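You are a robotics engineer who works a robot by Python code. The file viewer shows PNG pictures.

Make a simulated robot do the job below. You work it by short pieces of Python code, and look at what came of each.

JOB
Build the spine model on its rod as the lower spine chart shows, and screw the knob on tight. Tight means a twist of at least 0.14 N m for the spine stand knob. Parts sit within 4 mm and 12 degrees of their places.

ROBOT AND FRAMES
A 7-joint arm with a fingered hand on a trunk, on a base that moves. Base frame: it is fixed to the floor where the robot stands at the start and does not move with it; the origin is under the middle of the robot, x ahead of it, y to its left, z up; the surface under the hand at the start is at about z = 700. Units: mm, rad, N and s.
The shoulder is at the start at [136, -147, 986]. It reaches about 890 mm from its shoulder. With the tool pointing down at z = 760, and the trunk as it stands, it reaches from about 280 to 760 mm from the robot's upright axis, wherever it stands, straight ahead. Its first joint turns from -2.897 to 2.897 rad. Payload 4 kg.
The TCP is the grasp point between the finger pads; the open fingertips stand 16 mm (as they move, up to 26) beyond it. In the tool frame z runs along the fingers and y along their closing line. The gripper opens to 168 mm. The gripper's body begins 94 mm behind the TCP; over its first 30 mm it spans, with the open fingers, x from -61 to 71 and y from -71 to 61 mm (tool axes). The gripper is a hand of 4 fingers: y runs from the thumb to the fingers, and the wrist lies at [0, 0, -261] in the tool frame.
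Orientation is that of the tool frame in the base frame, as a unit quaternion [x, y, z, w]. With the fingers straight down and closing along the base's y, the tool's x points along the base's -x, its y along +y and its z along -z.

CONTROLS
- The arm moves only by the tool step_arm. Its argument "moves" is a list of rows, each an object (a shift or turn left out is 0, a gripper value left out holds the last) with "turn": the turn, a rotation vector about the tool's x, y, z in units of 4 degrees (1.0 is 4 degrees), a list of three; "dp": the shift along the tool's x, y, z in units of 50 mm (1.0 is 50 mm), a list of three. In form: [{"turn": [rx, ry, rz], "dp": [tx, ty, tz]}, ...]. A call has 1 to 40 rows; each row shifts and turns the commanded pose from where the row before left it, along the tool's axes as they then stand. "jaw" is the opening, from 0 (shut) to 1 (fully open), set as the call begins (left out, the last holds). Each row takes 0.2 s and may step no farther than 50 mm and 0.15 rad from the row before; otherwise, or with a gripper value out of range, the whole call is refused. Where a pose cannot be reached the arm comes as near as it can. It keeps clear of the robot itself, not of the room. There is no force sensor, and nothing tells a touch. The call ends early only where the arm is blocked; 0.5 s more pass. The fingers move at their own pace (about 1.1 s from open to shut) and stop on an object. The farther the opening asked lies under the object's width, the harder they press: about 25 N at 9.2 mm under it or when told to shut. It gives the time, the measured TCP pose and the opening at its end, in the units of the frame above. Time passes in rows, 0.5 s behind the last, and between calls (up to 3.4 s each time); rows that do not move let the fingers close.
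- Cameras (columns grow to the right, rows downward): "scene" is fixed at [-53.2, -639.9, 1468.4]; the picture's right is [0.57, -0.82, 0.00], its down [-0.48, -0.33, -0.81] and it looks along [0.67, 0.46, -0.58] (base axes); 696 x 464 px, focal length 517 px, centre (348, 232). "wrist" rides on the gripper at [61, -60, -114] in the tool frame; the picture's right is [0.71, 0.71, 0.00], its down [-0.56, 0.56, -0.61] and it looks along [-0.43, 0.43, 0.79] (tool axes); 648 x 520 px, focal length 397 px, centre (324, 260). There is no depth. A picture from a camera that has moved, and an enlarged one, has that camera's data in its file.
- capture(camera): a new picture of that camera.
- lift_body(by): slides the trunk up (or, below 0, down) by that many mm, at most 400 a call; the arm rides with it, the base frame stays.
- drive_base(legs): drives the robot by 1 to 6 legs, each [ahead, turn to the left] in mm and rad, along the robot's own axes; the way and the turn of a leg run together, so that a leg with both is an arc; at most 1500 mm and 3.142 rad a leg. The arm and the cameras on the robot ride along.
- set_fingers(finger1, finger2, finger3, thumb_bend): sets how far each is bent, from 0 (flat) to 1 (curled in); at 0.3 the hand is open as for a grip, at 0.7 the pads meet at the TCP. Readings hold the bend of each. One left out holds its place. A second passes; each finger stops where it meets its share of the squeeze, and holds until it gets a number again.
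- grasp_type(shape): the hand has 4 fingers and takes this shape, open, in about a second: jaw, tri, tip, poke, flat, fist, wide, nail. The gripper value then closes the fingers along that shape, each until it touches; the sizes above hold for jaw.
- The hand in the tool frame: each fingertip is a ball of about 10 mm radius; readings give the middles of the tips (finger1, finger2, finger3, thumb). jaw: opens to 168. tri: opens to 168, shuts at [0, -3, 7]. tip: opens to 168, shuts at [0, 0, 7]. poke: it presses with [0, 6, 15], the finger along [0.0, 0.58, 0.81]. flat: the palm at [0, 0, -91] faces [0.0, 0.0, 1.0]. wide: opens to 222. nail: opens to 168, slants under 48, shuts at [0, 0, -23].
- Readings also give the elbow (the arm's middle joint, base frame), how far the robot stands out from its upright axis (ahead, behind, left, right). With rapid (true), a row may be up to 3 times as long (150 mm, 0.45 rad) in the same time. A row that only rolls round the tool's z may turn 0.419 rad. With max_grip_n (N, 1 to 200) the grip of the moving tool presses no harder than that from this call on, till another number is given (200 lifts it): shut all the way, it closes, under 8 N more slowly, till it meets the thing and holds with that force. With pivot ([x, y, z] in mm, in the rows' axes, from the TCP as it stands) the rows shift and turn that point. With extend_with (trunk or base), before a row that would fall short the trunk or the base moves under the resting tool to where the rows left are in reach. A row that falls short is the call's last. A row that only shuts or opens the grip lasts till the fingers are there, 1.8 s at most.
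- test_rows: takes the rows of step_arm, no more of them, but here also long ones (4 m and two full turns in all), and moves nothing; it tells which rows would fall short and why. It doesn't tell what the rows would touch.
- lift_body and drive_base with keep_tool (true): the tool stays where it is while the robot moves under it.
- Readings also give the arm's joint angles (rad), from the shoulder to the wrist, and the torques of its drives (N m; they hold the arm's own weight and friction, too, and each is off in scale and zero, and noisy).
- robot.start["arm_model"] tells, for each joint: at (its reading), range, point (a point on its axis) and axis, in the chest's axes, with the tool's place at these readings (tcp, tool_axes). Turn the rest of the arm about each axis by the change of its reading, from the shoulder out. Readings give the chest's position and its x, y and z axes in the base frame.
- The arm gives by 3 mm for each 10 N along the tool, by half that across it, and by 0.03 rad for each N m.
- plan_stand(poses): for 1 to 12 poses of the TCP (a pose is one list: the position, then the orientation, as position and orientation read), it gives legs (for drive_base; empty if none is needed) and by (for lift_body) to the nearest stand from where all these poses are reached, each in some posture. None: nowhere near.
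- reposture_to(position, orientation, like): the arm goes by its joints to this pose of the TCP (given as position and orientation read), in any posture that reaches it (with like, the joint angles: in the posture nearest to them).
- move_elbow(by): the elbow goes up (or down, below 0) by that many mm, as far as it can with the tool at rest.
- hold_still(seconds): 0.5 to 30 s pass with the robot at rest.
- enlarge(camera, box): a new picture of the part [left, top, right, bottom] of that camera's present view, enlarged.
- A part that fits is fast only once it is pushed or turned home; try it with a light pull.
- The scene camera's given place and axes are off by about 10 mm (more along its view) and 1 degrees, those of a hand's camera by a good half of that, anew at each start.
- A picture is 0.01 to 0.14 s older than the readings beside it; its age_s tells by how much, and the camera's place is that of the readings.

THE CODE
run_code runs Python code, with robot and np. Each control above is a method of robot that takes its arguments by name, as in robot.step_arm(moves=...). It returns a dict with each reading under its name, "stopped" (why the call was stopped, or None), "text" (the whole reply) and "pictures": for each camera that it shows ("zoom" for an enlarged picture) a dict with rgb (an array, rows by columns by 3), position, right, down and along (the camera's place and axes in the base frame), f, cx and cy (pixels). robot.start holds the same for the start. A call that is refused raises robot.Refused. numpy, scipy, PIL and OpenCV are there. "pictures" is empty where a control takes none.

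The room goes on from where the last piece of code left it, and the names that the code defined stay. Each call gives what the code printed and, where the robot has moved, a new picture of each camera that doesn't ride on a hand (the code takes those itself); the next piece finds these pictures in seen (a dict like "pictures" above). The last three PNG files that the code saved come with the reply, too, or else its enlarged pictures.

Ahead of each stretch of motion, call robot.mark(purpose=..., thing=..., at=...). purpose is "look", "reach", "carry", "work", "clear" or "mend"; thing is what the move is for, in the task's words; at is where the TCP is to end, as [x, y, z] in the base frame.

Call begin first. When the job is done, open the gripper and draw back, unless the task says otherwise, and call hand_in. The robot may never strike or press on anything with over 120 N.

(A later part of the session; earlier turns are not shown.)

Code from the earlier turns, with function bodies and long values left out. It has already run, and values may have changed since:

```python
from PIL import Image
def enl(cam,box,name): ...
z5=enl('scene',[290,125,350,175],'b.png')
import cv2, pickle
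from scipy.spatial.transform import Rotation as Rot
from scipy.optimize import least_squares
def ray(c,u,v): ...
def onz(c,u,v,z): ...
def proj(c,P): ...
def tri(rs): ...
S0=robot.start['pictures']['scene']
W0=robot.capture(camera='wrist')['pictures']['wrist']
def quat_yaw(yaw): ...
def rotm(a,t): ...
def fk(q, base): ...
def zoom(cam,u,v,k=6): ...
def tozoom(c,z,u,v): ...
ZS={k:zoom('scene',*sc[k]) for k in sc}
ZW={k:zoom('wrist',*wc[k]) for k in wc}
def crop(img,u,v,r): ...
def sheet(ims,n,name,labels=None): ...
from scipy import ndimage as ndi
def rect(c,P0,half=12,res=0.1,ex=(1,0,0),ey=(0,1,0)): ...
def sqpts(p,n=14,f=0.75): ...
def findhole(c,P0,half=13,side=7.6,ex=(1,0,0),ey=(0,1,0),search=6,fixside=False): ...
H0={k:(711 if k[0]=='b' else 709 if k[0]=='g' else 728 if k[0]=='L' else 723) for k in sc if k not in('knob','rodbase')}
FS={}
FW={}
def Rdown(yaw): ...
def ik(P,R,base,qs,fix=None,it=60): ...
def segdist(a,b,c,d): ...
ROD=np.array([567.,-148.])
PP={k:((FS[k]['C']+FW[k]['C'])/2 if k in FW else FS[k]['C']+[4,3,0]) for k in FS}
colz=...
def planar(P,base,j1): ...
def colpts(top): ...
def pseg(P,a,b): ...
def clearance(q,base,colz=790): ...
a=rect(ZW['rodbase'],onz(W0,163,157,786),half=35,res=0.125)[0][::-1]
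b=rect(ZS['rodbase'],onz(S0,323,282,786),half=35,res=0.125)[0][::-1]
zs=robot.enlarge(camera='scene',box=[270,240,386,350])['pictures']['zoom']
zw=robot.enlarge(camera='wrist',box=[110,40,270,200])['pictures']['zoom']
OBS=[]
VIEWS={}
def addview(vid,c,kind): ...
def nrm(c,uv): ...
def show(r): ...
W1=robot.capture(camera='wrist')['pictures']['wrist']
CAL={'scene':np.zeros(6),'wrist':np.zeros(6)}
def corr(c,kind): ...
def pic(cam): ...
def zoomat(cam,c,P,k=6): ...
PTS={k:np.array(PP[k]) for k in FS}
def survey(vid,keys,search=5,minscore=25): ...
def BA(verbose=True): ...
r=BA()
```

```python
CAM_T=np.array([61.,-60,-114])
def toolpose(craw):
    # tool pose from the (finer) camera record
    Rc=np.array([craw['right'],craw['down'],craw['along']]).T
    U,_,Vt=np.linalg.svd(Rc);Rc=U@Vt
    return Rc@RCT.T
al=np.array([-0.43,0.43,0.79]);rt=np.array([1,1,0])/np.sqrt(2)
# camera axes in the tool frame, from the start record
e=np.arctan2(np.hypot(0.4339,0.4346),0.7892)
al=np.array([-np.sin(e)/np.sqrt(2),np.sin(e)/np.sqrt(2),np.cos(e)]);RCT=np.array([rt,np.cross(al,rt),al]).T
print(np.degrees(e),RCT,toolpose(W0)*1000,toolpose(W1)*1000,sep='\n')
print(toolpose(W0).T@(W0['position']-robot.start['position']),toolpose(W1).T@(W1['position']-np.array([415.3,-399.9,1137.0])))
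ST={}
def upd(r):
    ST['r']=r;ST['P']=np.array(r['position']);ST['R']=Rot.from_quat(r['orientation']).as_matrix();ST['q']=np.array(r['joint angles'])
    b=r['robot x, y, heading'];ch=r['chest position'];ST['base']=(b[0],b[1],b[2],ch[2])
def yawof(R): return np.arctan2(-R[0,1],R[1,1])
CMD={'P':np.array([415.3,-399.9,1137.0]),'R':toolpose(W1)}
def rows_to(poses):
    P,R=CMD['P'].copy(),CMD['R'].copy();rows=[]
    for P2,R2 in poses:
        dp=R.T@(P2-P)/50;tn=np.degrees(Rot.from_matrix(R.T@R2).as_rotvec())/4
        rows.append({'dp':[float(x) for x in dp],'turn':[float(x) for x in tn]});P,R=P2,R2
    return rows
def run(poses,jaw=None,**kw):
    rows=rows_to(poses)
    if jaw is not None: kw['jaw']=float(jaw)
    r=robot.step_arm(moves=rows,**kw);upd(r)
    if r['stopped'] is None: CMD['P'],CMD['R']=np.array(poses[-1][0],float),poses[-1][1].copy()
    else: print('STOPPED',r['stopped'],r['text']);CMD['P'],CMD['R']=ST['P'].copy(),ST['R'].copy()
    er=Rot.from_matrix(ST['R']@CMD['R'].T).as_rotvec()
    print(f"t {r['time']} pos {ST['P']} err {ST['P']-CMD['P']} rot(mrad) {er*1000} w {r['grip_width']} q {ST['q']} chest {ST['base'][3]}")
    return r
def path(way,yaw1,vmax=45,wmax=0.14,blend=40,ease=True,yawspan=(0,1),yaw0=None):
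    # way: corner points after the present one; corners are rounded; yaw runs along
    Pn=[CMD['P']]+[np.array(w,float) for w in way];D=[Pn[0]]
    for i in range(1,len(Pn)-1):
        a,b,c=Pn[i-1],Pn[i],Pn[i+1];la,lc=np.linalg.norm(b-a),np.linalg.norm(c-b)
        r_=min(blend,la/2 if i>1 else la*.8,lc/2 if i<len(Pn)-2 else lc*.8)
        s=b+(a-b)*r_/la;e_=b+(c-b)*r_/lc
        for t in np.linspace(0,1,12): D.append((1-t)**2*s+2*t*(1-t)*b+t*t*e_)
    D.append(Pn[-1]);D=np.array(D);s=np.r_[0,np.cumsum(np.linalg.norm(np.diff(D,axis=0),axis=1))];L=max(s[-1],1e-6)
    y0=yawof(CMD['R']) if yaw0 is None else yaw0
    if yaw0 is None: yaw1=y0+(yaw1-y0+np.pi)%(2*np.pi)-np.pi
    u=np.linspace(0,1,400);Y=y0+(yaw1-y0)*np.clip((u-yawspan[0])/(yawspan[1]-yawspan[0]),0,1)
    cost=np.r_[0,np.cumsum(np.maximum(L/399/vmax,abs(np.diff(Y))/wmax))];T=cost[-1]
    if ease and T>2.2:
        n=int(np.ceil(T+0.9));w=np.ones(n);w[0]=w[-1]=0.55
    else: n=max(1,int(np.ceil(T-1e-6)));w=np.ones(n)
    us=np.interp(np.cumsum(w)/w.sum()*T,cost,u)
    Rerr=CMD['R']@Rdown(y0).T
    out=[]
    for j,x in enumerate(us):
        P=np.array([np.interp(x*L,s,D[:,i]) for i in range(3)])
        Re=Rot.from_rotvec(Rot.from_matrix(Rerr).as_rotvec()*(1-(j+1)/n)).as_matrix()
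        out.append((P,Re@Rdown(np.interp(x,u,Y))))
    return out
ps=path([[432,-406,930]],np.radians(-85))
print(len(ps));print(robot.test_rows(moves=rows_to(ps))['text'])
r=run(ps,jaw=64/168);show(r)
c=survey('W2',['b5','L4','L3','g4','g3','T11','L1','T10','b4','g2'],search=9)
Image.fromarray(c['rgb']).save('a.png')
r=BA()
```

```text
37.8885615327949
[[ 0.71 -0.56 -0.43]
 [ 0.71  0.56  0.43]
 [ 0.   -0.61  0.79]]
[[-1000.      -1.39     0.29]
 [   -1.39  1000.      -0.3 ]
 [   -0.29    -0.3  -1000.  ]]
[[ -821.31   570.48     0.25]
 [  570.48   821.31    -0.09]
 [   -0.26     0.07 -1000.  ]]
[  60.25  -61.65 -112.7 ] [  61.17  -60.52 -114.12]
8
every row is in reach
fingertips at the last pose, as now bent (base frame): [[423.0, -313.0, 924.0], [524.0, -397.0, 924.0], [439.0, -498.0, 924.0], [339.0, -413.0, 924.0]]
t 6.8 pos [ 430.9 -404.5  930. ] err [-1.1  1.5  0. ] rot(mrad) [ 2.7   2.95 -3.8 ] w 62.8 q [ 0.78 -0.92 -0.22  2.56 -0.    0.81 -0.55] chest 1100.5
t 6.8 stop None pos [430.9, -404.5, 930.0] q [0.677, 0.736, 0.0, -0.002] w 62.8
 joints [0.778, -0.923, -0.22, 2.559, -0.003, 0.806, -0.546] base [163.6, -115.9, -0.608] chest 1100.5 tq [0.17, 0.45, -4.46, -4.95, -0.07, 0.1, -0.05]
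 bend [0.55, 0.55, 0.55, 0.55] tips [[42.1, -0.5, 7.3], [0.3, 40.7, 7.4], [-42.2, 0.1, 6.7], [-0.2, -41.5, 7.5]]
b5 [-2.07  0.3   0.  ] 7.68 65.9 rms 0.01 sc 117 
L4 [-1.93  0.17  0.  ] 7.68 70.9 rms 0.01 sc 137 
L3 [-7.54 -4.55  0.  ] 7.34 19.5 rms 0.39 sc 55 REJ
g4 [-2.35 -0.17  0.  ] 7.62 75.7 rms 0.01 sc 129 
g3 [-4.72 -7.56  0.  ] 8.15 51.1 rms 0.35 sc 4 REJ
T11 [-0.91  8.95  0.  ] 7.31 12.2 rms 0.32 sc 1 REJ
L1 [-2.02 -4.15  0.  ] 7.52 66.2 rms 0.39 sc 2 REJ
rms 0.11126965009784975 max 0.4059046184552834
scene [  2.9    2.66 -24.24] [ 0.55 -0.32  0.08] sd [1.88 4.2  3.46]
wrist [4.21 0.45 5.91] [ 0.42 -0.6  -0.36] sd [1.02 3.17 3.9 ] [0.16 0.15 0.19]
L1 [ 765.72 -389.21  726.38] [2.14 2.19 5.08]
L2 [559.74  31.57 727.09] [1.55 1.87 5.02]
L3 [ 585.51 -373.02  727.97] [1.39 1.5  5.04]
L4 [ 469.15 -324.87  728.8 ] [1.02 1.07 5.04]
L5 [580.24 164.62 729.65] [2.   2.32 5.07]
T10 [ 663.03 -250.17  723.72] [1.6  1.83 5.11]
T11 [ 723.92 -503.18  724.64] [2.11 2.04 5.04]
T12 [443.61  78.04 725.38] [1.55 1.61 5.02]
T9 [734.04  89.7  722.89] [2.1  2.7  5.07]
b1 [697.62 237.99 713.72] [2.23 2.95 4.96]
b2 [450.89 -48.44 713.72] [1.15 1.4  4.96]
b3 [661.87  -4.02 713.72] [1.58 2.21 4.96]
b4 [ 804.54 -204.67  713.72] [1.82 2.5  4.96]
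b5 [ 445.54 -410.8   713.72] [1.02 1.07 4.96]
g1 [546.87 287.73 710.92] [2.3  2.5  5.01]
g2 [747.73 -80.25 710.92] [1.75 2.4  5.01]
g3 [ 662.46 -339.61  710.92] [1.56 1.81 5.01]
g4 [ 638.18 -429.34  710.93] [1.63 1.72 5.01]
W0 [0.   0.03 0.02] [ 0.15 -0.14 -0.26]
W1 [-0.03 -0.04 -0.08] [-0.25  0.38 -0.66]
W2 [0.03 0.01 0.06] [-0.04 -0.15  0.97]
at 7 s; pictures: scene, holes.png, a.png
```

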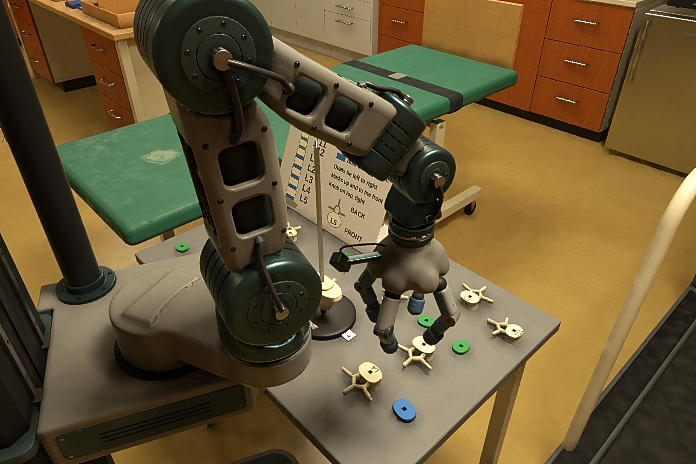

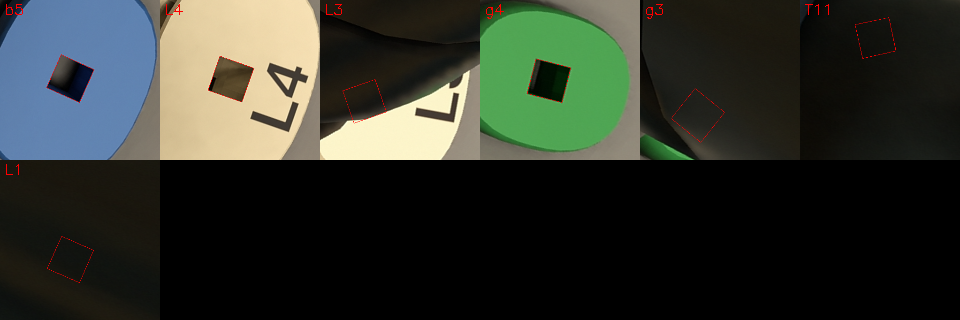

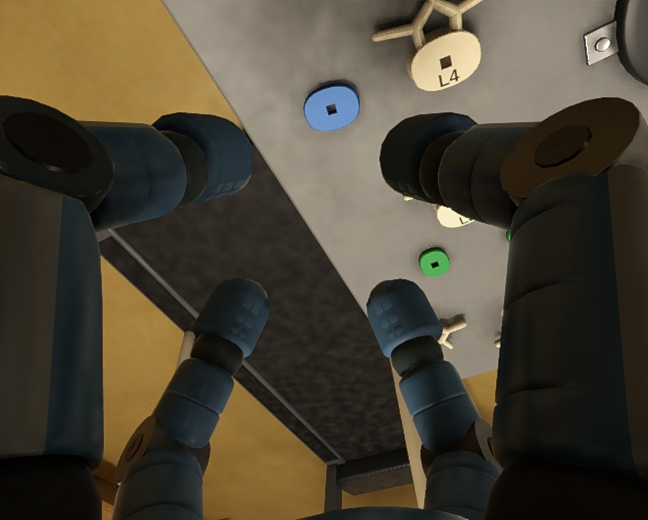

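```python
def tips_world():
    c=robot.capture(camera='wrist')['pictures']['wrist'];R=toolpose(c)
    P=np.array(c['position'])-R@CAM_T
    return P,R,np.array(ST['r']['fingertips'])@R.T+P
def circ(im,c,P,rad,col=(255,0,0)):
    uv=proj(c,P);d=(P-c['position'])@c['along']
    cv2.circle(im,(int(uv[0]*16-8),int(uv[1]*16-8)),int(c['f']*rad/d*16),col,1,cv2.LINE_AA,4)
P,R,T=tips_world();print(P,ST['P'])
S=pic('scene');z=zoomat('scene',S,P+[0,0,35],k=4.0);im=z['rgb'].copy()
for t in T: circ(im,z,t,10)
Image.fromarray(cv2.resize(im,None,fx=1.5,fy=1.5,interpolation=cv2.INTER_CUBIC)).save('a.png')
c=pic('wrist');im=c['rgb'].copy()
for t in T: circ(im,c,t,10)
Image.fromarray(cv2.resize(np.clip(im*1.6,0,255).astype(np.uint8),None,fx=1.5,fy=1.5,interpolation=cv2.INTER_CUBIC)).save('b.png')
```

```text
[ 428.81 -406.11  930.17] [ 430.9 -404.5  930. ]
at 7 s; pictures: a.png, b.png
```

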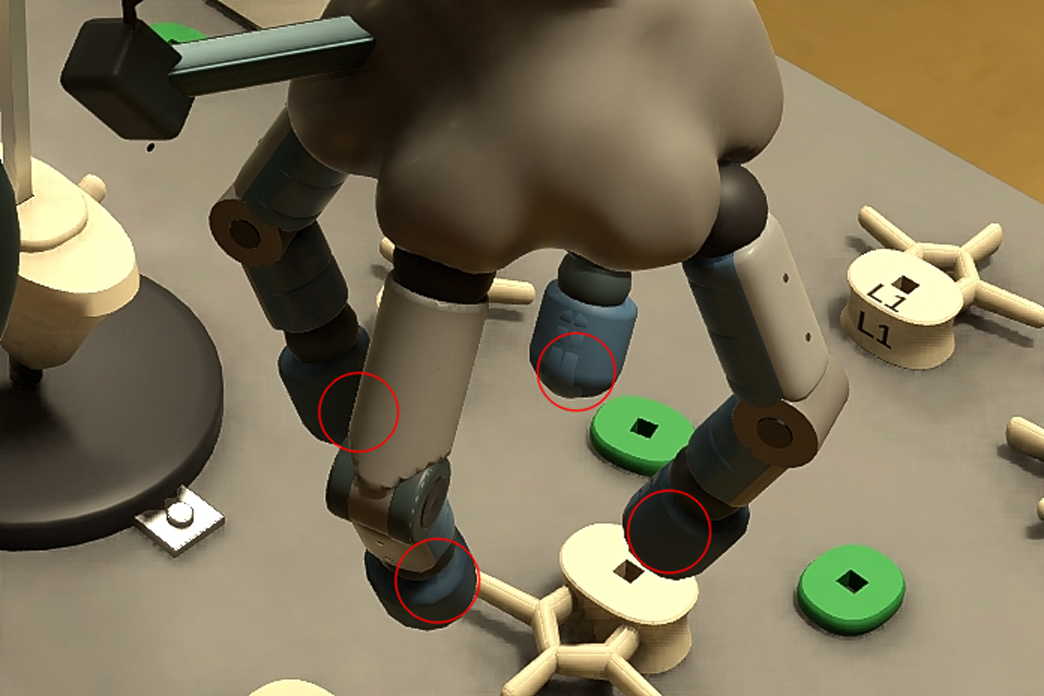

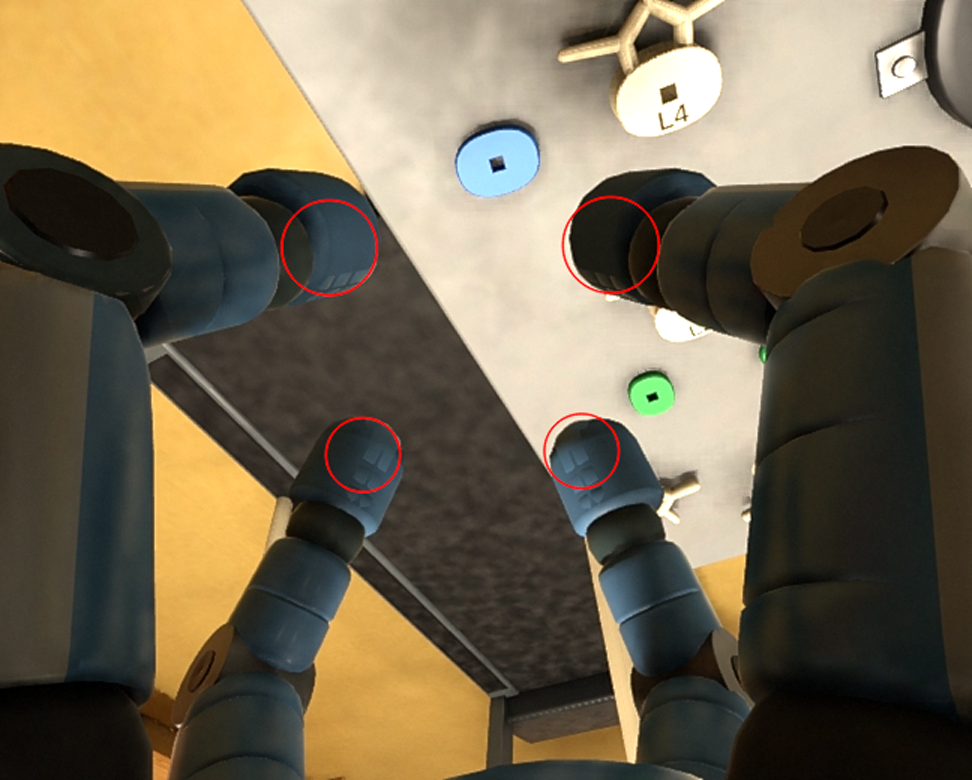

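```python
def gridrect(c,P0,yaw,half=30,res=0.1,step=5):
    ex=np.array([np.cos(yaw),np.sin(yaw),0]);ey=np.array([-ex[1],ex[0],0])
    im,g=rect(c,P0,half,res,ex,ey);im=np.ascontiguousarray(im[::-1])
    n=im.shape[0]
    for x in np.arange(-half,half+1,step):
        i=int((x+half)/res);col=(255,0,0) if x%10==0 else (255,160,0)
        for y in np.arange(-half,half+1,step):
            j=int((y+half)/res);cv2.drawMarker(im,(i,j),col,cv2.MARKER_CROSS,5,1)
    return im
c=pic('wrist')
zb=zoomat('wrist',c,PTS['b5'],6);zl=zoomat('wrist',c,PTS['L4']+[-10,0,0],3.5)
S=pic('scene');sb=zoomat('scene',S,PTS['b5'],6);sl=zoomat('scene',S,PTS['L4']+[-10,0,-10],6)
sheet([gridrect(zb,PTS['b5'],np.radians(-23.9)),gridrect(zl,PTS['L4'],np.radians(160.9),half=60,res=0.2)],2,'a.png')
def vrect(c,P0,half=30,res=0.1):
    d=P0-c['position'];h=np.array([d[1],-d[0],0]);h/=np.linalg.norm(h)
    return rect(c,P0,half,res,h,(0,0,1))[0][::-1]
Image.fromarray(np.hstack([sb['rgb'],sl['rgb']])).save('b.png')
Image.fromarray(zb['rgb']).save('c.png')
```

```text
at 7 s; pictures: a.png, b.png, c.png
```

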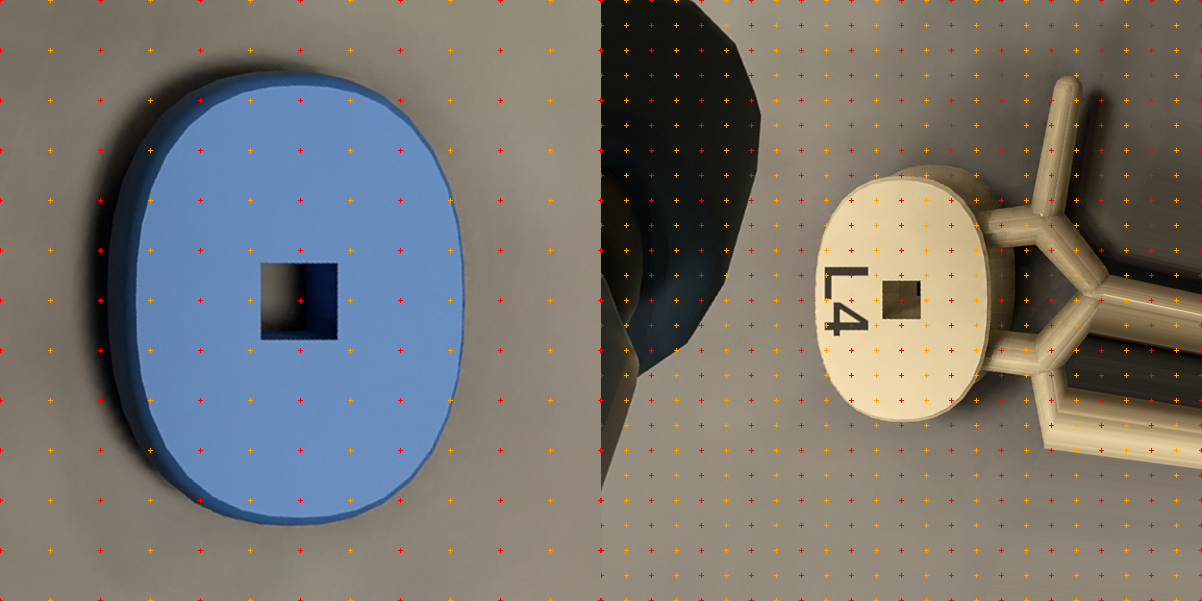

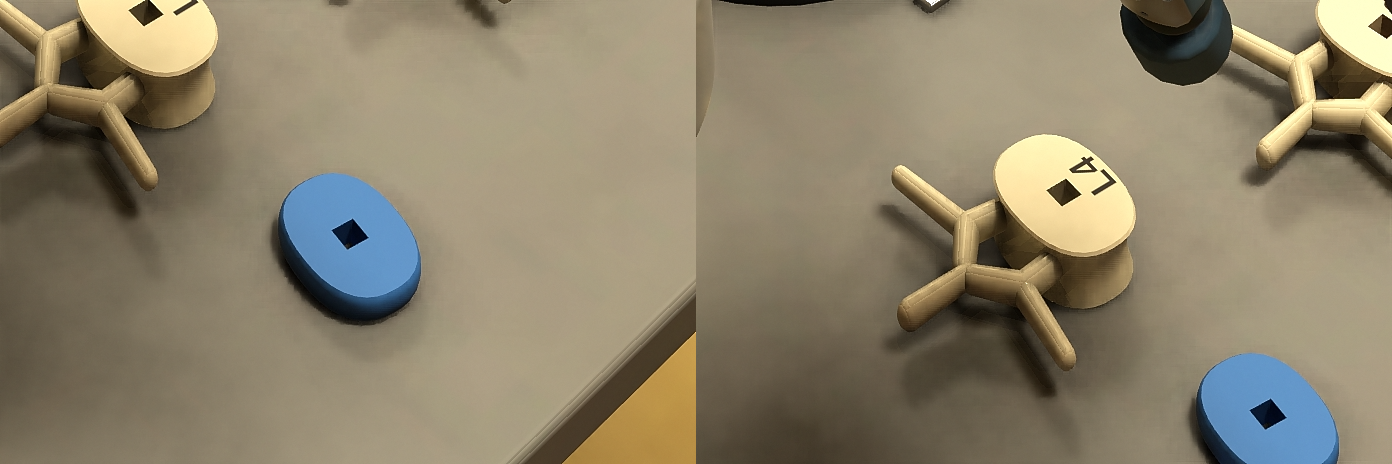

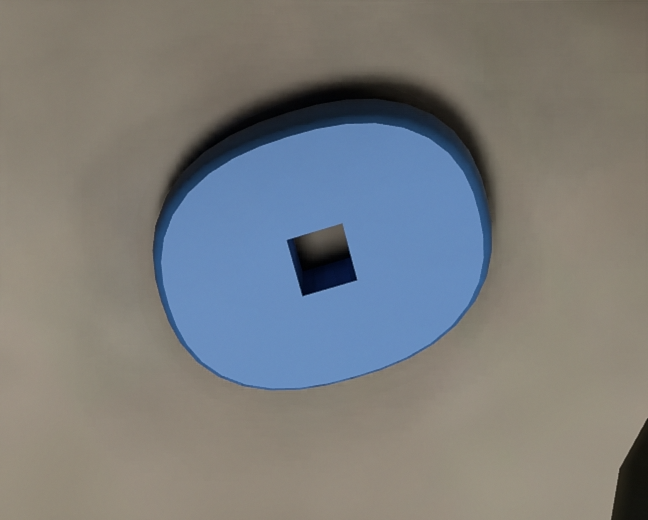

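```python
ps=path([[PTS['b5'][0],PTS['b5'][1],800],[PTS['b5'][0],PTS['b5'][1],752]],np.radians(-113.9),yawspan=(0,0.8))
print(len(ps),robot.test_rows(moves=rows_to(ps))['text'])
r=run(ps,jaw=62/168);show(r)
c=survey('W3',['b5','L4','g4'],search=6)
Image.fromarray(c['rgb']).save('a.png')
r=BA()
print(tips_world())
```

```text
6 every row is in reach
fingertips at the last pose, as now bent (base frame): [[462.0, -372.0, 746.0], [482.0, -427.0, 746.0], [428.0, -449.0, 746.0], [407.0, -394.0, 746.0]]
t 8.4 pos [ 443.5 -410.4  753.3] err [-2.04  0.4   1.3 ] rot(mrad) [-2.77  0.59 -0.41] w 61.4 q [ 1.04 -1.27  0.62  2.37  0.    0.15  0.05] chest 1098.4
t 8.4 stop None pos [443.5, -410.4, 753.3] q [0.838, 0.545, -0.001, 0.001] w 61.4
 joints [1.037, -1.274, 0.621, 2.368, 0.003, 0.15, 0.049] base [163.6, -115.9, -0.608] chest 1098.4 tq [0.21, -0.07, -10.82, -1.68, -0.07, -0.09, -0.06]
 bend [0.55, 0.55, 0.55, 0.55] tips [[40.9, 0.2, 6.9], [-0.1, 39.4, 6.8], [-41.0, 0.8, 7.1], [-0.6, -39.5, 7.1]]
b5 [2.09 0.63 0.  ] 7.67 66.2 rms 0.01 sc 62 
g4 [1.25 2.04 0.  ] 7.42 41.3 rms 0.32 sc 2 REJ
rms 0.1268831975706017 max 0.4616696983820966
scene [  3.04   2.43 -24.68] [ 0.54 -0.23  0.15] sd [1.85 4.18 3.44]
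wrist [3.17 1.26 6.49] [ 0.46 -0.66 -0.26] sd [0.89 3.1  3.89] [0.15 0.15 0.18]
L1 [ 767.01 -390.89  725.67] [1.81 2.05 5.  ]
L2 [561.67  30.88 726.3 ] [1.34 1.61 4.93]
L3 [ 586.68 -374.3   727.26] [1.05 1.38 4.95]
L4 [ 470.25 -325.85  728.09] [0.73 0.94 4.94]
L5 [582.42 164.   728.91] [1.81 2.02 4.98]
T10 [ 664.53 -251.44  722.96] [1.27 1.65 5.01]
T11 [ 724.96 -504.91  723.93] [1.76 1.94 4.95]
T12 [445.51  77.69 724.58] [1.37 1.31 4.93]
T9 [736.19  88.62 722.16] [1.91 2.44 4.99]
b1 [700.   237.1  712.99] [2.04 2.69 4.88]
b2 [452.51 -49.01 712.99] [0.96 1.2  4.88]
b3 [663.79  -5.02 712.99] [1.36 1.99 4.88]
b4 [ 806.22 -206.2   712.99] [1.52 2.33 4.88]
b5 [ 446.43 -411.87  712.99] [0.79 0.99 4.88]
g1 [549.22 287.23 710.21] [2.12 2.19 4.92]
g2 [749.57 -81.53 710.21] [1.48 2.18 4.92]
g3 [ 663.74 -341.01  710.21] [1.22 1.67 4.92]
g4 [ 639.3  -430.81  710.22] [1.27 1.61 4.92]
W0 [ 0.   -0.08  0.07] [-0.08 -0.3  -0.33]
W1 [-0.12 -0.05  0.03] [-0.37  0.31 -0.52]
W2 [ 0.67  0.22 -0.07] [ 0.52 -0.77  1.18]
W3 [-0.46 -0.08 -0.03] [-0.06  0.4  -0.22]
(array([ 443.83, -411.27,  753.49]), array([[ 0.41,  0.91,  0.  ],
       [ 0.91, -0.41, -0.  ],
       [-0.  ,  0.  , -1.  ]]), array([[ 460.66, -374.03,  746.42],
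       [ 479.78, -427.43,  746.78],
       [ 427.88, -449.08,  746.56],
       [ 407.51, -395.78,  746.3 ]]))
at 8 s; pictures: scene, holes.png, a.png
```

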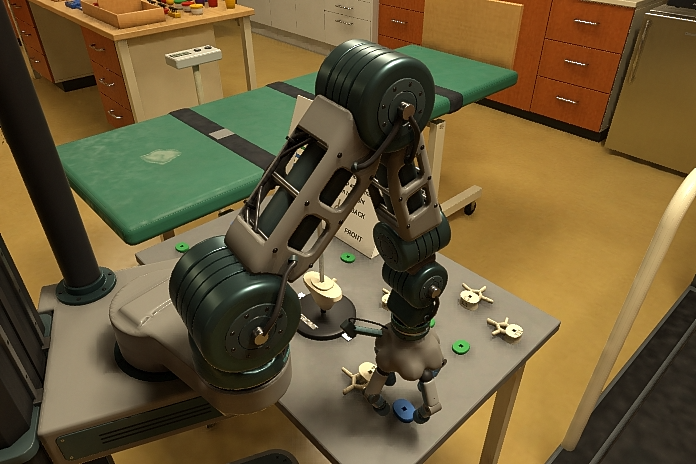

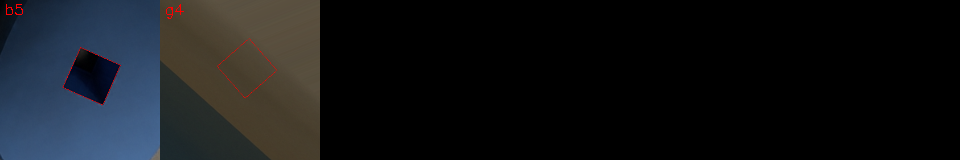

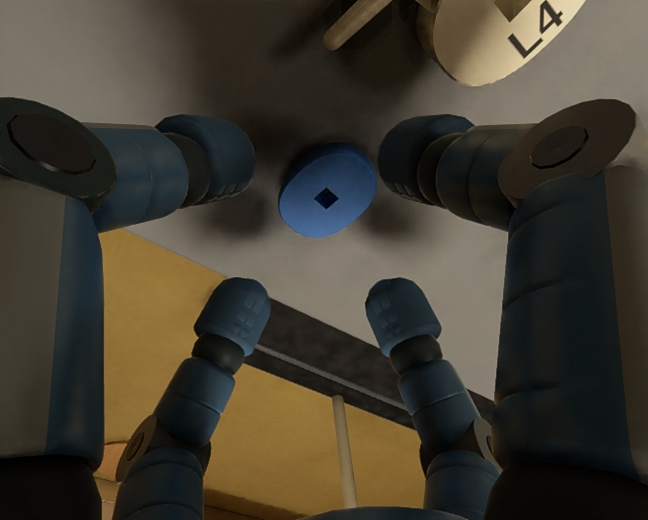

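```python
def meas():
    P,R,T=tips_world();return (P+ST['P'])/2,R
def rebase(g=0.7):
    P,R=meas();CMD['P']=CMD['P']+g*(P-CMD['P'])
rebase(0.8);print(CMD['P'])
x,y=PTS['b5'][:2]
ps=[(np.array([x,y,z]),CMD['R']) for z in (734,724,720)]
r=run(ps);show(r);print(meas()[0])
c=pic('wrist');Image.fromarray(c['rgb']).save('a.png')
S=pic('scene');z=zoomat('scene',S,PTS['b5']+[0,0,10],k=6.0);Image.fromarray(z['rgb']).save('b.png')
```

```text
[ 444.04 -410.83  753.12]
t 9.5 pos [ 447.  -412.1  719.6] err [ 0.57 -0.23 -0.4 ] rot(mrad) [-2.77  0.59 -0.41] w 61.4 q [ 1.02 -1.26  0.76  2.32  0.    0.06  0.04] chest 1098.4
t 9.5 stop None pos [447.0, -412.1, 719.6] q [0.838, 0.545, -0.001, 0.001] w 61.4
 joints [1.023, -1.257, 0.763, 2.316, 0.003, 0.061, 0.044] base [163.6, -115.9, -0.608] chest 1098.4 tq [-0.56, 0.48, -11.56, -1.57, 0.03, 0.09, 0.02]
 bend [0.55, 0.55, 0.55, 0.55] tips [[40.9, 0.2, 6.9], [-0.1, 39.4, 6.8], [-41.0, 0.8, 7.1], [-0.6, -39.5, 7.1]]
[ 446.02 -411.95  719.32]
at 10 s; pictures: scene, a.png, b.png
```

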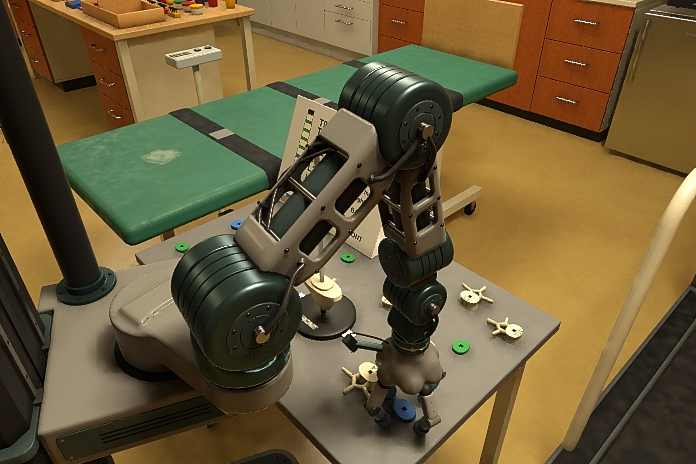

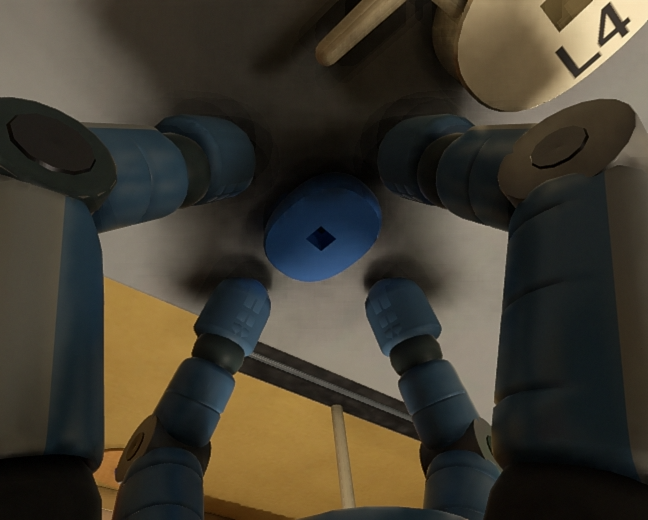

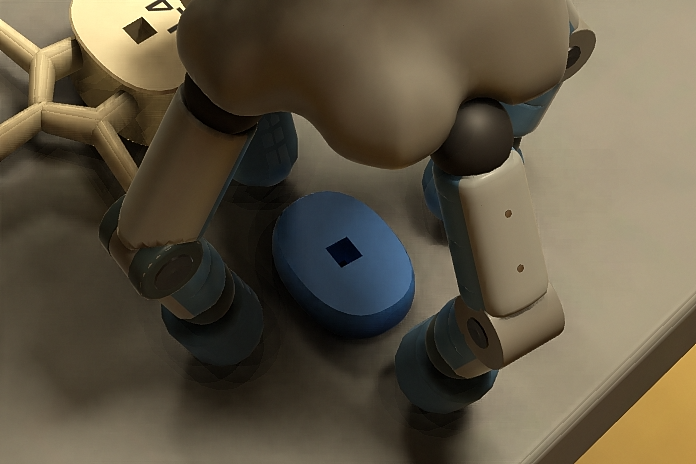

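```python
P,R=meas();pts,axs,t,Rt,_=fk(ST['q'],ST['base']);print(t,P,axs[5])
P6=P+R@np.array([0,0,-261.])
S=pic('scene');z=zoomat('scene',S,P6,k=6.0);im=z['rgb'].copy()
for s in range(-70,1,10): circ(im,z,P6+s*axs[5],0.5)
Image.fromarray(cv2.resize(np.clip(im*1.5,0,255).astype(np.uint8),None,fx=1.6,fy=1.6,interpolation=cv2.INTER_CUBIC)).save('a.png')
z2=zoomat('scene',S,PTS['b5']+[0,0,10],k=6.0);im=z2['rgb'].copy()
for t in np.array(ST['r']['fingertips'])@R.T+P: circ(im,z2,t,10)
Image.fromarray(cv2.resize(np.clip(im*1.7,0,255).astype(np.uint8),None,fx=1.6,fy=1.6,interpolation=cv2.INTER_CUBIC)).save('b.png')
```

```text
[ 445.97 -412.24  718.81] [ 446.02 -411.95  719.32] [ 0.37  0.93 -0.  ]
at 10 s; pictures: a.png, b.png
```

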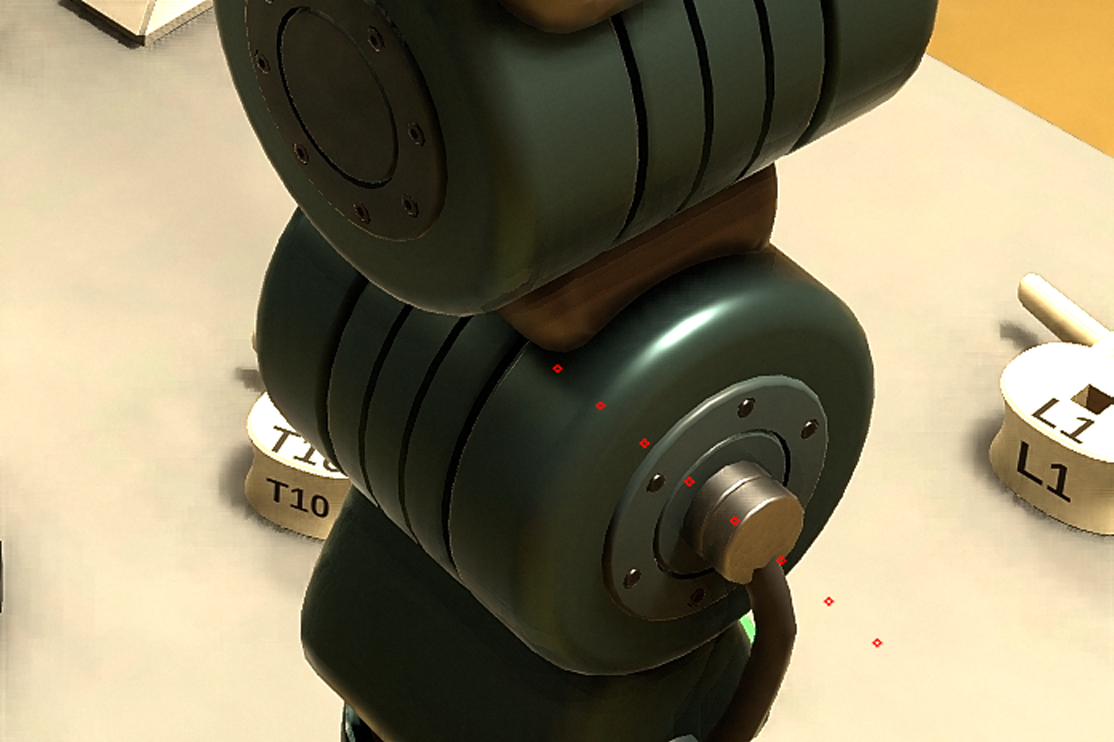

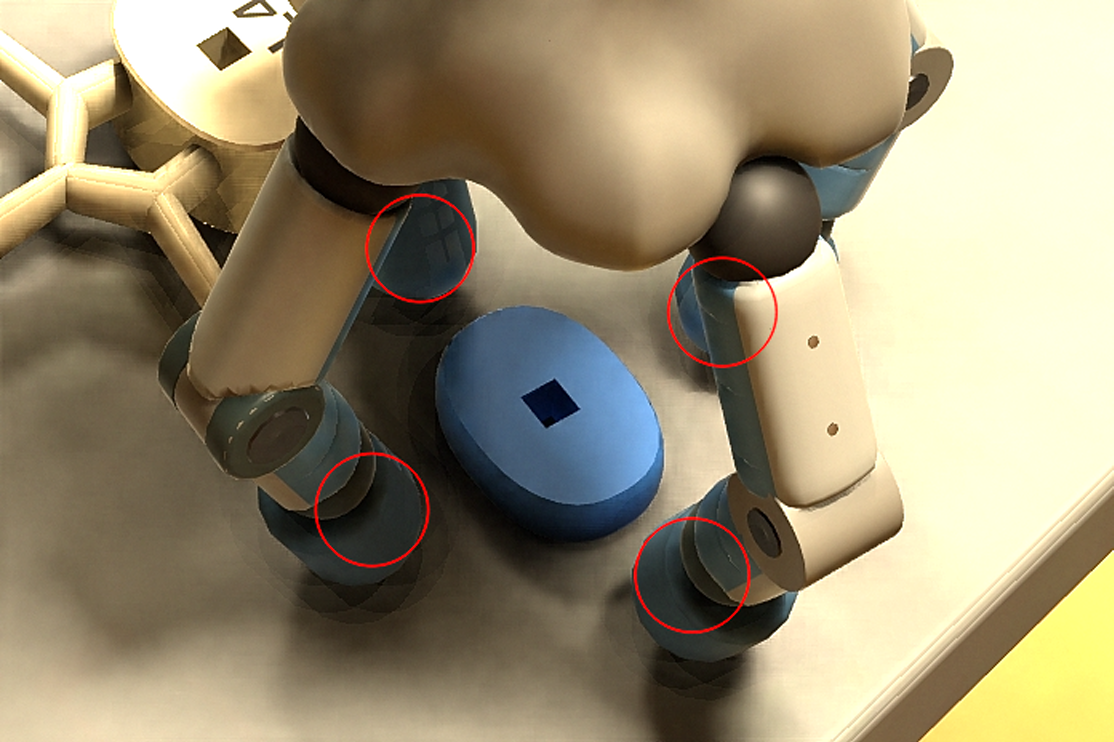

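```python
r=run([(np.array([x,y,717.3]),CMD['R'])]);show(r);print(meas()[0])
c=pic('wrist');Image.fromarray(c['rgb']).save('a.png')
```

```text
t 10.0 pos [ 447.8 -412.7  718. ] err [ 1.37 -0.83  0.7 ] rot(mrad) [-2.77  0.59 -0.41] w 61.4 q [ 1.02 -1.25  0.77  2.31  0.    0.06  0.04] chest 1098.5
t 10.0 stop None pos [447.8, -412.7, 718.0] q [0.838, 0.545, -0.001, 0.001] w 61.4
 joints [1.023, -1.255, 0.77, 2.313, 0.003, 0.058, 0.042] base [163.6, -115.9, -0.608] chest 1098.5 tq [0.31, 0.82, -10.64, -1.46, -0.02, -0.1, -0.04]
 bend [0.55, 0.55, 0.55, 0.55] tips [[40.9, 0.2, 6.9], [-0.1, 39.4, 6.8], [-41.0, 0.8, 7.1], [-0.6, -39.5, 7.1]]
[ 447.25 -412.27  717.87]
at 10 s; pictures: scene, a.png
```

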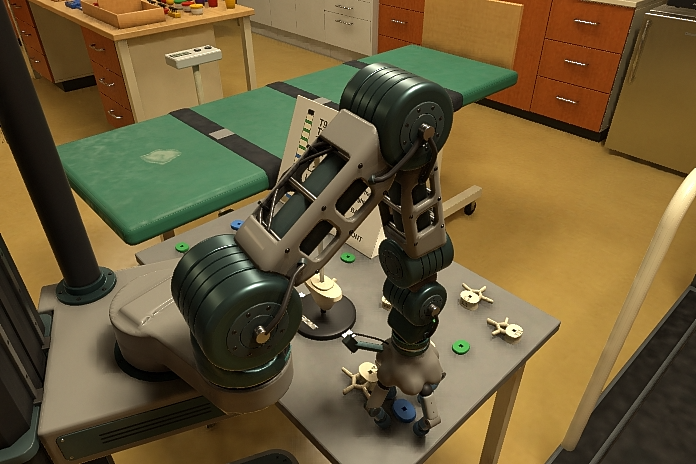

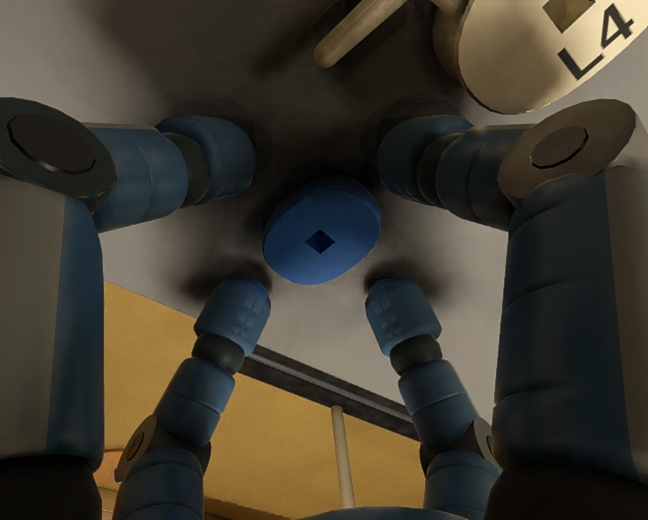

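```python
def intool(c,zt,guess=(0,0),side=7.6,search=7,k=3):
    # hole of the held part on the plane z_tool=zt, in tool axes
    R=toolpose(c['raw']);P=np.array(c['raw']['position'])-R@CAM_T
    P0=P+R@np.array([guess[0],guess[1],zt])
    z=zoomat('wrist',c,P0,k)
    f=findhole(z,P0,half=search+8,search=search,ex=R[:,0],ey=R[:,1])
    f['t']=R.T@(f['C']-P);f['yawt']=(f['yaw']+45)%90-45;f['zoom']=z
    print('hole in tool',f['t'],f"side {f['side']:.2f} yaw {f['yawt']:.1f} rms {f['rms']:.2f} sc {f['score']:.0f}")
    return f
c=pic('wrist');f0=intool(c,meas()[0][2]-PTS['b5'][2])
robot.mark(purpose='reach',thing='blue disc for L5',at=[float(x),float(y),717.5])
r=run([(CMD['P'],CMD['R'])],jaw=0,max_grip_n=12);show(r)
c=pic('wrist');Image.fromarray(c['rgb']).save('a.png');f1=intool(c,f0['t'][2])
```

```text
hole in tool [1.24 0.   4.88] side 7.70 yaw 0.2 rms 0.02 sc 36
t 12.0 pos [ 447.7 -412.7  717.8] err [ 1.27 -0.83  0.5 ] rot(mrad) [-1.68 -1.09 -0.41] w 33.9 q [ 1.02 -1.25  0.77  2.31  0.    0.06  0.04] chest 1098.4
t 12.0 stop None pos [447.7, -412.7, 717.8] q [0.838, 0.545, 0.0, 0.001] w 33.9
 joints [1.023, -1.255, 0.771, 2.313, 0.002, 0.056, 0.042] base [163.6, -115.9, -0.608] chest 1098.4 tq [0.13, 0.52, -10.89, -1.29, 0.21, 0.01, -0.01]
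 bend [0.61, 0.63, 0.61, 0.63] tips [[29.1, -0.4, 7.2], [-0.3, 24.2, 6.6], [-28.7, 0.0, 6.6], [0.2, -23.9, 5.6]]
hole in tool [0.31 0.42 4.88] side 7.72 yaw -0.3 rms 0.02 sc 39
at 12 s; pictures: scene, a.png
```

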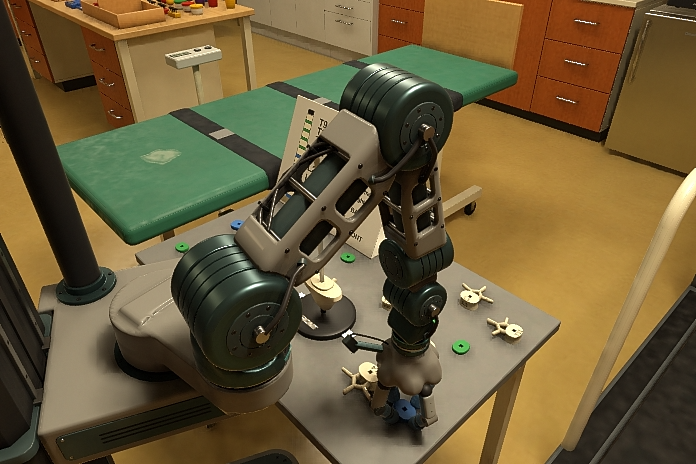

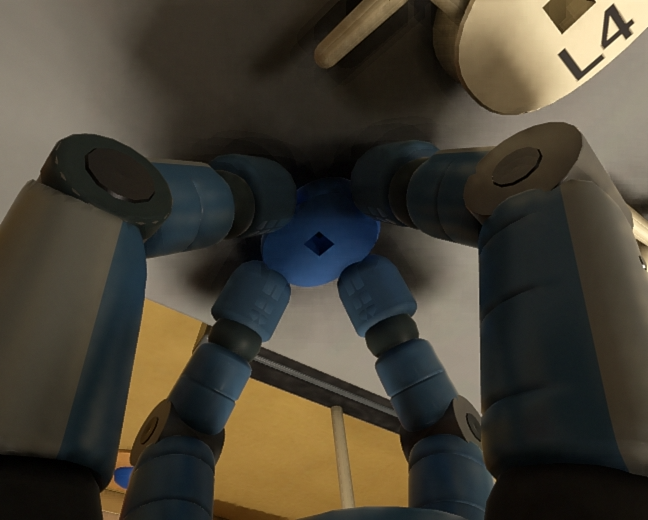

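```python
def fromrect(P0,px,half,res): return np.array(P0)+[px[0]*res-half,half-px[1]*res,0]
Pw=fromrect(onz(W0,163,157,786),(266,285),35,0.125);Ps=fromrect(onz(S0,323,282,786),(282,261),35,0.125)
OBS.append(('W0','rb',nrm(W0,proj(W0,Pw))));OBS.append(('S','rb',nrm(S0,proj(S0,Ps))));PTS['rb']=np.array([567,-148,786.])
for k in H0: H0[k]={'b':711.3,'g':708.5}.get(k[0],PTS[k][2]-1.7)
c=pic('wrist');addview('W4',c['raw'],'wrist')
z=zoomat('wrist',c,PTS['L4'],2);print(proj(c,PTS['L4']))
r=BA(False);print(CAL,PTS['rb'],PTS['b5'])
z5c=corr(z5,'scene');o,d=ray(z5c,311.5,139.5);t=(PTS['rb'][:2]-o[:2])@d[:2]/(d[:2]@d[:2]);TIP=o+t*d;print('tip',TIP)
for nm,uv in [('stud foot',(316,207)),('square top',(316,221))]:
    o,d=ray(z5c,*uv);t=(PTS['rb'][:2]-o[:2])@d[:2]/(d[:2]@d[:2]);print(nm,o+t*d)
d=TIP-z5c['position'];h=np.array([d[1],-d[0],0]);h/=np.linalg.norm(h)
im=np.ascontiguousarray(rect(z5c,TIP-[0,0,10],15,0.05,h,(0,0,1))[0][::-1])
for i in range(0,601,20): cv2.line(im,(0,i),(10 if i%100 else 25,i),(255,0,0),1);cv2.line(im,(i,0),(i,10 if i%100 else 25),(255,0,0),1)
Image.fromarray(im).save('a.png')
```

```text
[563.5   8.8]
{'scene': array([  3.05,   2.82, -24.37,   0.01,  -0.  ,   0.  ]), 'wrist': array([ 3.36,  0.65,  7.15,  0.01, -0.01, -0.  ])} [ 557.87 -151.83  798.97] [ 446.58 -411.8   712.17]
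tip [ 557.85 -151.8  1109.87]
stud foot [ 558.03 -152.03 1096.47]
square top [ 557.97 -151.94 1093.67]
at 12 s; pictures: a.png
```

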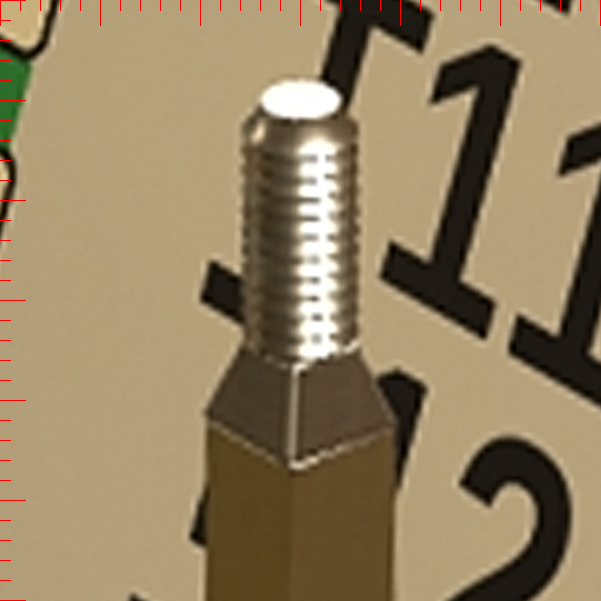

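```python
BETA=np.radians(-12.3);PSI=BETA-np.pi/2
ROD=TIP[:2].copy();RTOP=TIP[2]
robot.mark(purpose='carry',thing='blue disc for L5',at=[float(TIP[0]),float(TIP[1]),1050.])
P=CMD['P']
ps=[(P+[0,0,8],CMD['R'])]
sv=dict(CMD);CMD['P']=ps[0][0]
ps+=path([[P[0],P[1],830],[505,-290,1172],[TIP[0],TIP[1],1172]],PSI,blend=70)
CMD.update(sv)
print(len(ps),robot.test_rows(moves=rows_to(ps))['text'])
print(np.array([p for p,_ in ps]))
r=run(ps);show(r)
c=pic('wrist');Image.fromarray(c['rgb']).save('a.png');f1=intool(c,4.9+0.8)
z=zoomat('wrist',c,TIP+[0,0,15],4);Image.fromarray(z['rgb']).save('b.png')
print(proj(z,TIP))
```

```text
16 every row is in reach
fingertips at the last pose, as now bent (base frame): [[565.0, -123.0, 1165.0], [582.0, -156.0, 1166.0], [553.0, -180.0, 1165.0], [536.0, -146.0, 1166.0]]
[[ 446.43 -411.87  725.3 ]
 [ 446.43 -411.87  748.81]
 [ 447.03 -410.63  791.53]
 [ 449.66 -405.16  833.82]
 [ 454.46 -395.18  875.09]
 [ 461.   -381.56  915.08]
 [ 467.81 -367.39  954.83]
 [ 474.62 -353.22  994.59]
 [ 481.43 -339.05 1034.35]
 [ 488.24 -324.88 1074.11]
 [ 495.15 -310.43 1113.75]
 [ 504.97 -287.92 1148.33]
 [ 518.91 -253.28 1168.18]
 [ 534.18 -213.7  1172.  ]
 [ 549.45 -173.76 1172.  ]
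 [ 557.85 -151.8  1172.  ]]
t 16.5 pos [ 559.  -151.8 1173. ] err [1.15 0.   1.  ] rot(mrad) [ 1.25 -1.56 -0.7 ] w 33.6 q [ 0.39 -1.5  -0.1   1.56  0.    1.68  0.71] chest 1101.4
t 16.5 stop None pos [559.0, -151.8, 1173.0] q [0.779, 0.627, 0.001, 0.0] w 33.6
 joints [0.394, -1.496, -0.103, 1.562, 0.0, 1.681, 0.71] base [163.6, -115.9, -0.608] chest 1101.4 tq [0.03, 0.44, -6.95, -6.2, -0.07, -0.03, 0.04]
 bend [0.61, 0.63, 0.61, 0.63] tips [[29.1, -0.4, 7.2], [-0.3, 24.2, 6.6], [-29.1, -0.4, 6.1], [0.2, -23.9, 5.6]]
hole in tool [0.57 0.92 5.7 ] side 7.67 yaw -1.0 rms 0.10 sc 100
[326.17 200.97]
at 17 s; pictures: scene, a.png, b.png
```

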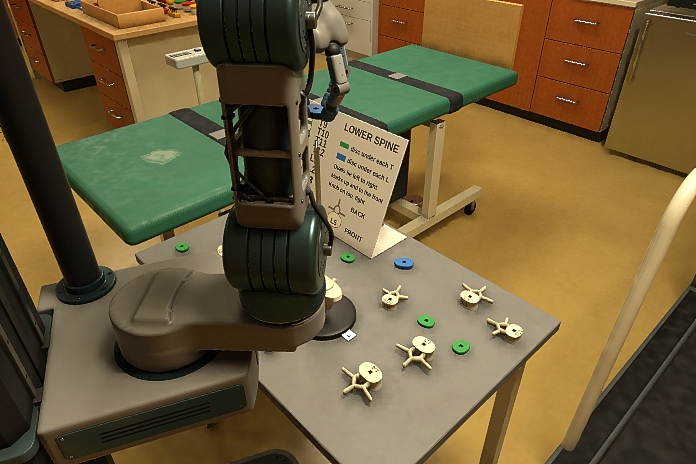

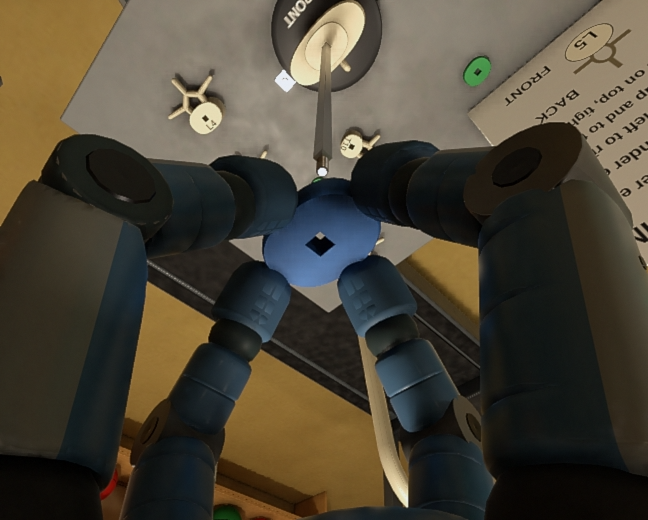

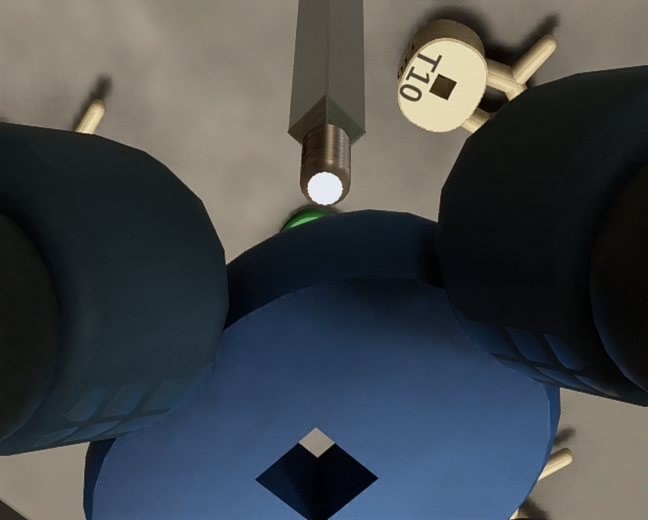

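```python
def findtip(z,P,rad=45):
    u,v=proj(z,P);L=z['rgb'].astype(float).min(2)
    Y,X=np.mgrid[:L.shape[0],:L.shape[1]]
    win=np.hypot(X-u,Y-v)<rad;m=(L>0.9*L[win].max())&win
    dist=np.linalg.norm(P-z['position']);rr=z['f']*2/dist
    m=cv2.morphologyEx(m.astype(np.uint8),cv2.MORPH_OPEN,cv2.getStructuringElement(cv2.MORPH_ELLIPSE,(int(rr*.5)|1,int(rr*.5)|1)))
    lab,n=ndi.label(m);a=ndi.sum(m,lab,range(1,n+1));i=np.argmax(a)+1
    cy,cx=ndi.center_of_mass(lab==i);print('tip px',round(cx+.5,1),round(cy+.5,1),'area mm2',round(a.max()*(dist/z['f'])**2,1))
    return np.array([cx+.5,cy+.5])
c=survey('W5',['T10','L4','g2'],search=5)
z=zoomat('wrist',c,TIP,6);uvt=findtip(z,TIP);OBS.append(('W5','tip',nrm(z,uvt)))
uvs=findtip(z5c,TIP,25);OBS.append(('S','tip',nrm(z5c,uvs)));PTS['tip']=TIP.copy()
r=BA()
c=pic('wrist');z=zoomat('wrist',c,TIP,6)
S=pic('scene');zs=zoomat('scene',S,TIP+[0,0,30],6);Image.fromarray(zs['rgb']).save('a.png')
f1=intool(c,5.7)
fs=findhole(zs,f1['C'],half=13,search=5);print(fs['C'],fs['side'],fs['yaw'],fs['rms'],f1['C'])
Hh,e=tri([ray(zs,*fs['uv']),ray(f1['zoom'],*f1['uv'])]);print('hole',Hh,e)
Tt,e=tri([ray(z,*uvt),ray(corr(z5,'scene'),*uvs)]);print('tip',Tt,e)
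print(meas()[0],np.array(c['raw']['position'])-toolpose(c['raw'])@CAM_T)
```

```text
T10 [-0.88  1.18  0.  ] 7.63 7.4 rms 0.03 sc 147 
L4 [-1.14  1.42  0.  ] 7.63 70.8 rms 0.02 sc 152 
g2 [-0.52  1.22  0.  ] 7.65 89.8 rms 0.02 sc 96 
tip px 319.7 239.8 area mm2 12.1
tip px 311.5 139.3 area mm2 4.5
rms 0.11269276854585085 max 0.38566983626925816
scene [  3.92   2.68 -24.87] [ 0.57 -0.35  0.  ] sd [1.4  4.01 3.12]
wrist [4.08 0.58 6.66] [ 0.36 -0.58 -0.46] sd [0.55 2.94 3.77] [0.06 0.08 0.09]
L1 [ 768.16 -389.06  725.36] [1.26 0.85 4.84]
L2 [560.91  32.27 725.95] [0.87 0.81 4.77]
L3 [ 587.34 -373.1   726.97] [0.73 0.58 4.78]
L4 [ 470.61 -325.01  727.71] [0.49 0.46 4.74]
L5 [581.23 165.56 728.53] [1.17 1.21 4.82]
T10 [ 664.91 -249.88  722.67] [0.68 0.69 4.74]
T11 [ 726.39 -503.37  723.66] [1.14 0.83 4.8 ]
T12 [444.48  78.62 724.18] [0.85 0.83 4.77]
T9 [735.63  90.85 721.72] [1.28 1.15 4.82]
b1 [698.8  239.27 712.6 ] [1.23 1.29 4.74]
b2 [451.95 -48.06 712.6 ] [0.62 0.59 4.74]
b3 [663.35  -3.22 712.6 ] [0.84 0.85 4.74]
b4 [ 806.81 -204.05  712.61] [0.92 0.91 4.74]
b5 [ 447.14 -411.17  712.6 ] [0.49 0.5  4.74]
g1 [547.59 288.71 709.81] [1.19 1.25 4.76]
g2 [749.59 -79.47 709.81] [0.89 0.87 4.76]
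g3 [ 664.52 -339.5   709.81] [0.75 0.66 4.76]
g4 [ 640.34 -429.47  709.82] [0.77 0.67 4.76]
rb [ 557.56 -150.67  799.47] [0.62 0.55 4.74]
tip [ 557.7  -150.09 1110.26] [0.52 0.67 4.74]
W0 [-0.09 -0.07 -0.03] [-0.26 -0.04 -0.44]
W1 [-0.01 -0.1   0.06] [-0.33 -0.03 -0.89]
W2 [0.63 0.29 0.03] [ 0.6  -1.01  1.16]
W3 [-0.62  0.01 -0.1 ] [ 0.06  0.51 -0.25]
W4 [-0.  0. -0.] [ 0. -0.  0.]
W5 [ 0.1  -0.09  0.03] [-0.11  0.1   0.5 ]
hole in tool [1.14 1.63 5.7 ] side 7.70 yaw -1.2 rms 0.10 sc 102
[ 559.12 -151.04 1165.51] 7.464001657191861 76.42439295716586 0.10162344109175393 [ 558.6  -151.48 1165.51]
hole [ 558.58 -151.41 1165.73] [np.float64(0.06765825355983025), np.float64(0.0676582535599301)]
tip [ 556.9  -150.52 1110.58] [np.float64(0.22458511306167322), np.float64(0.22458511306185958)]
[ 557.88 -152.02 1172.11] [ 556.76 -152.24 1171.21]
at 17 s; pictures: holes.png, a.png
```

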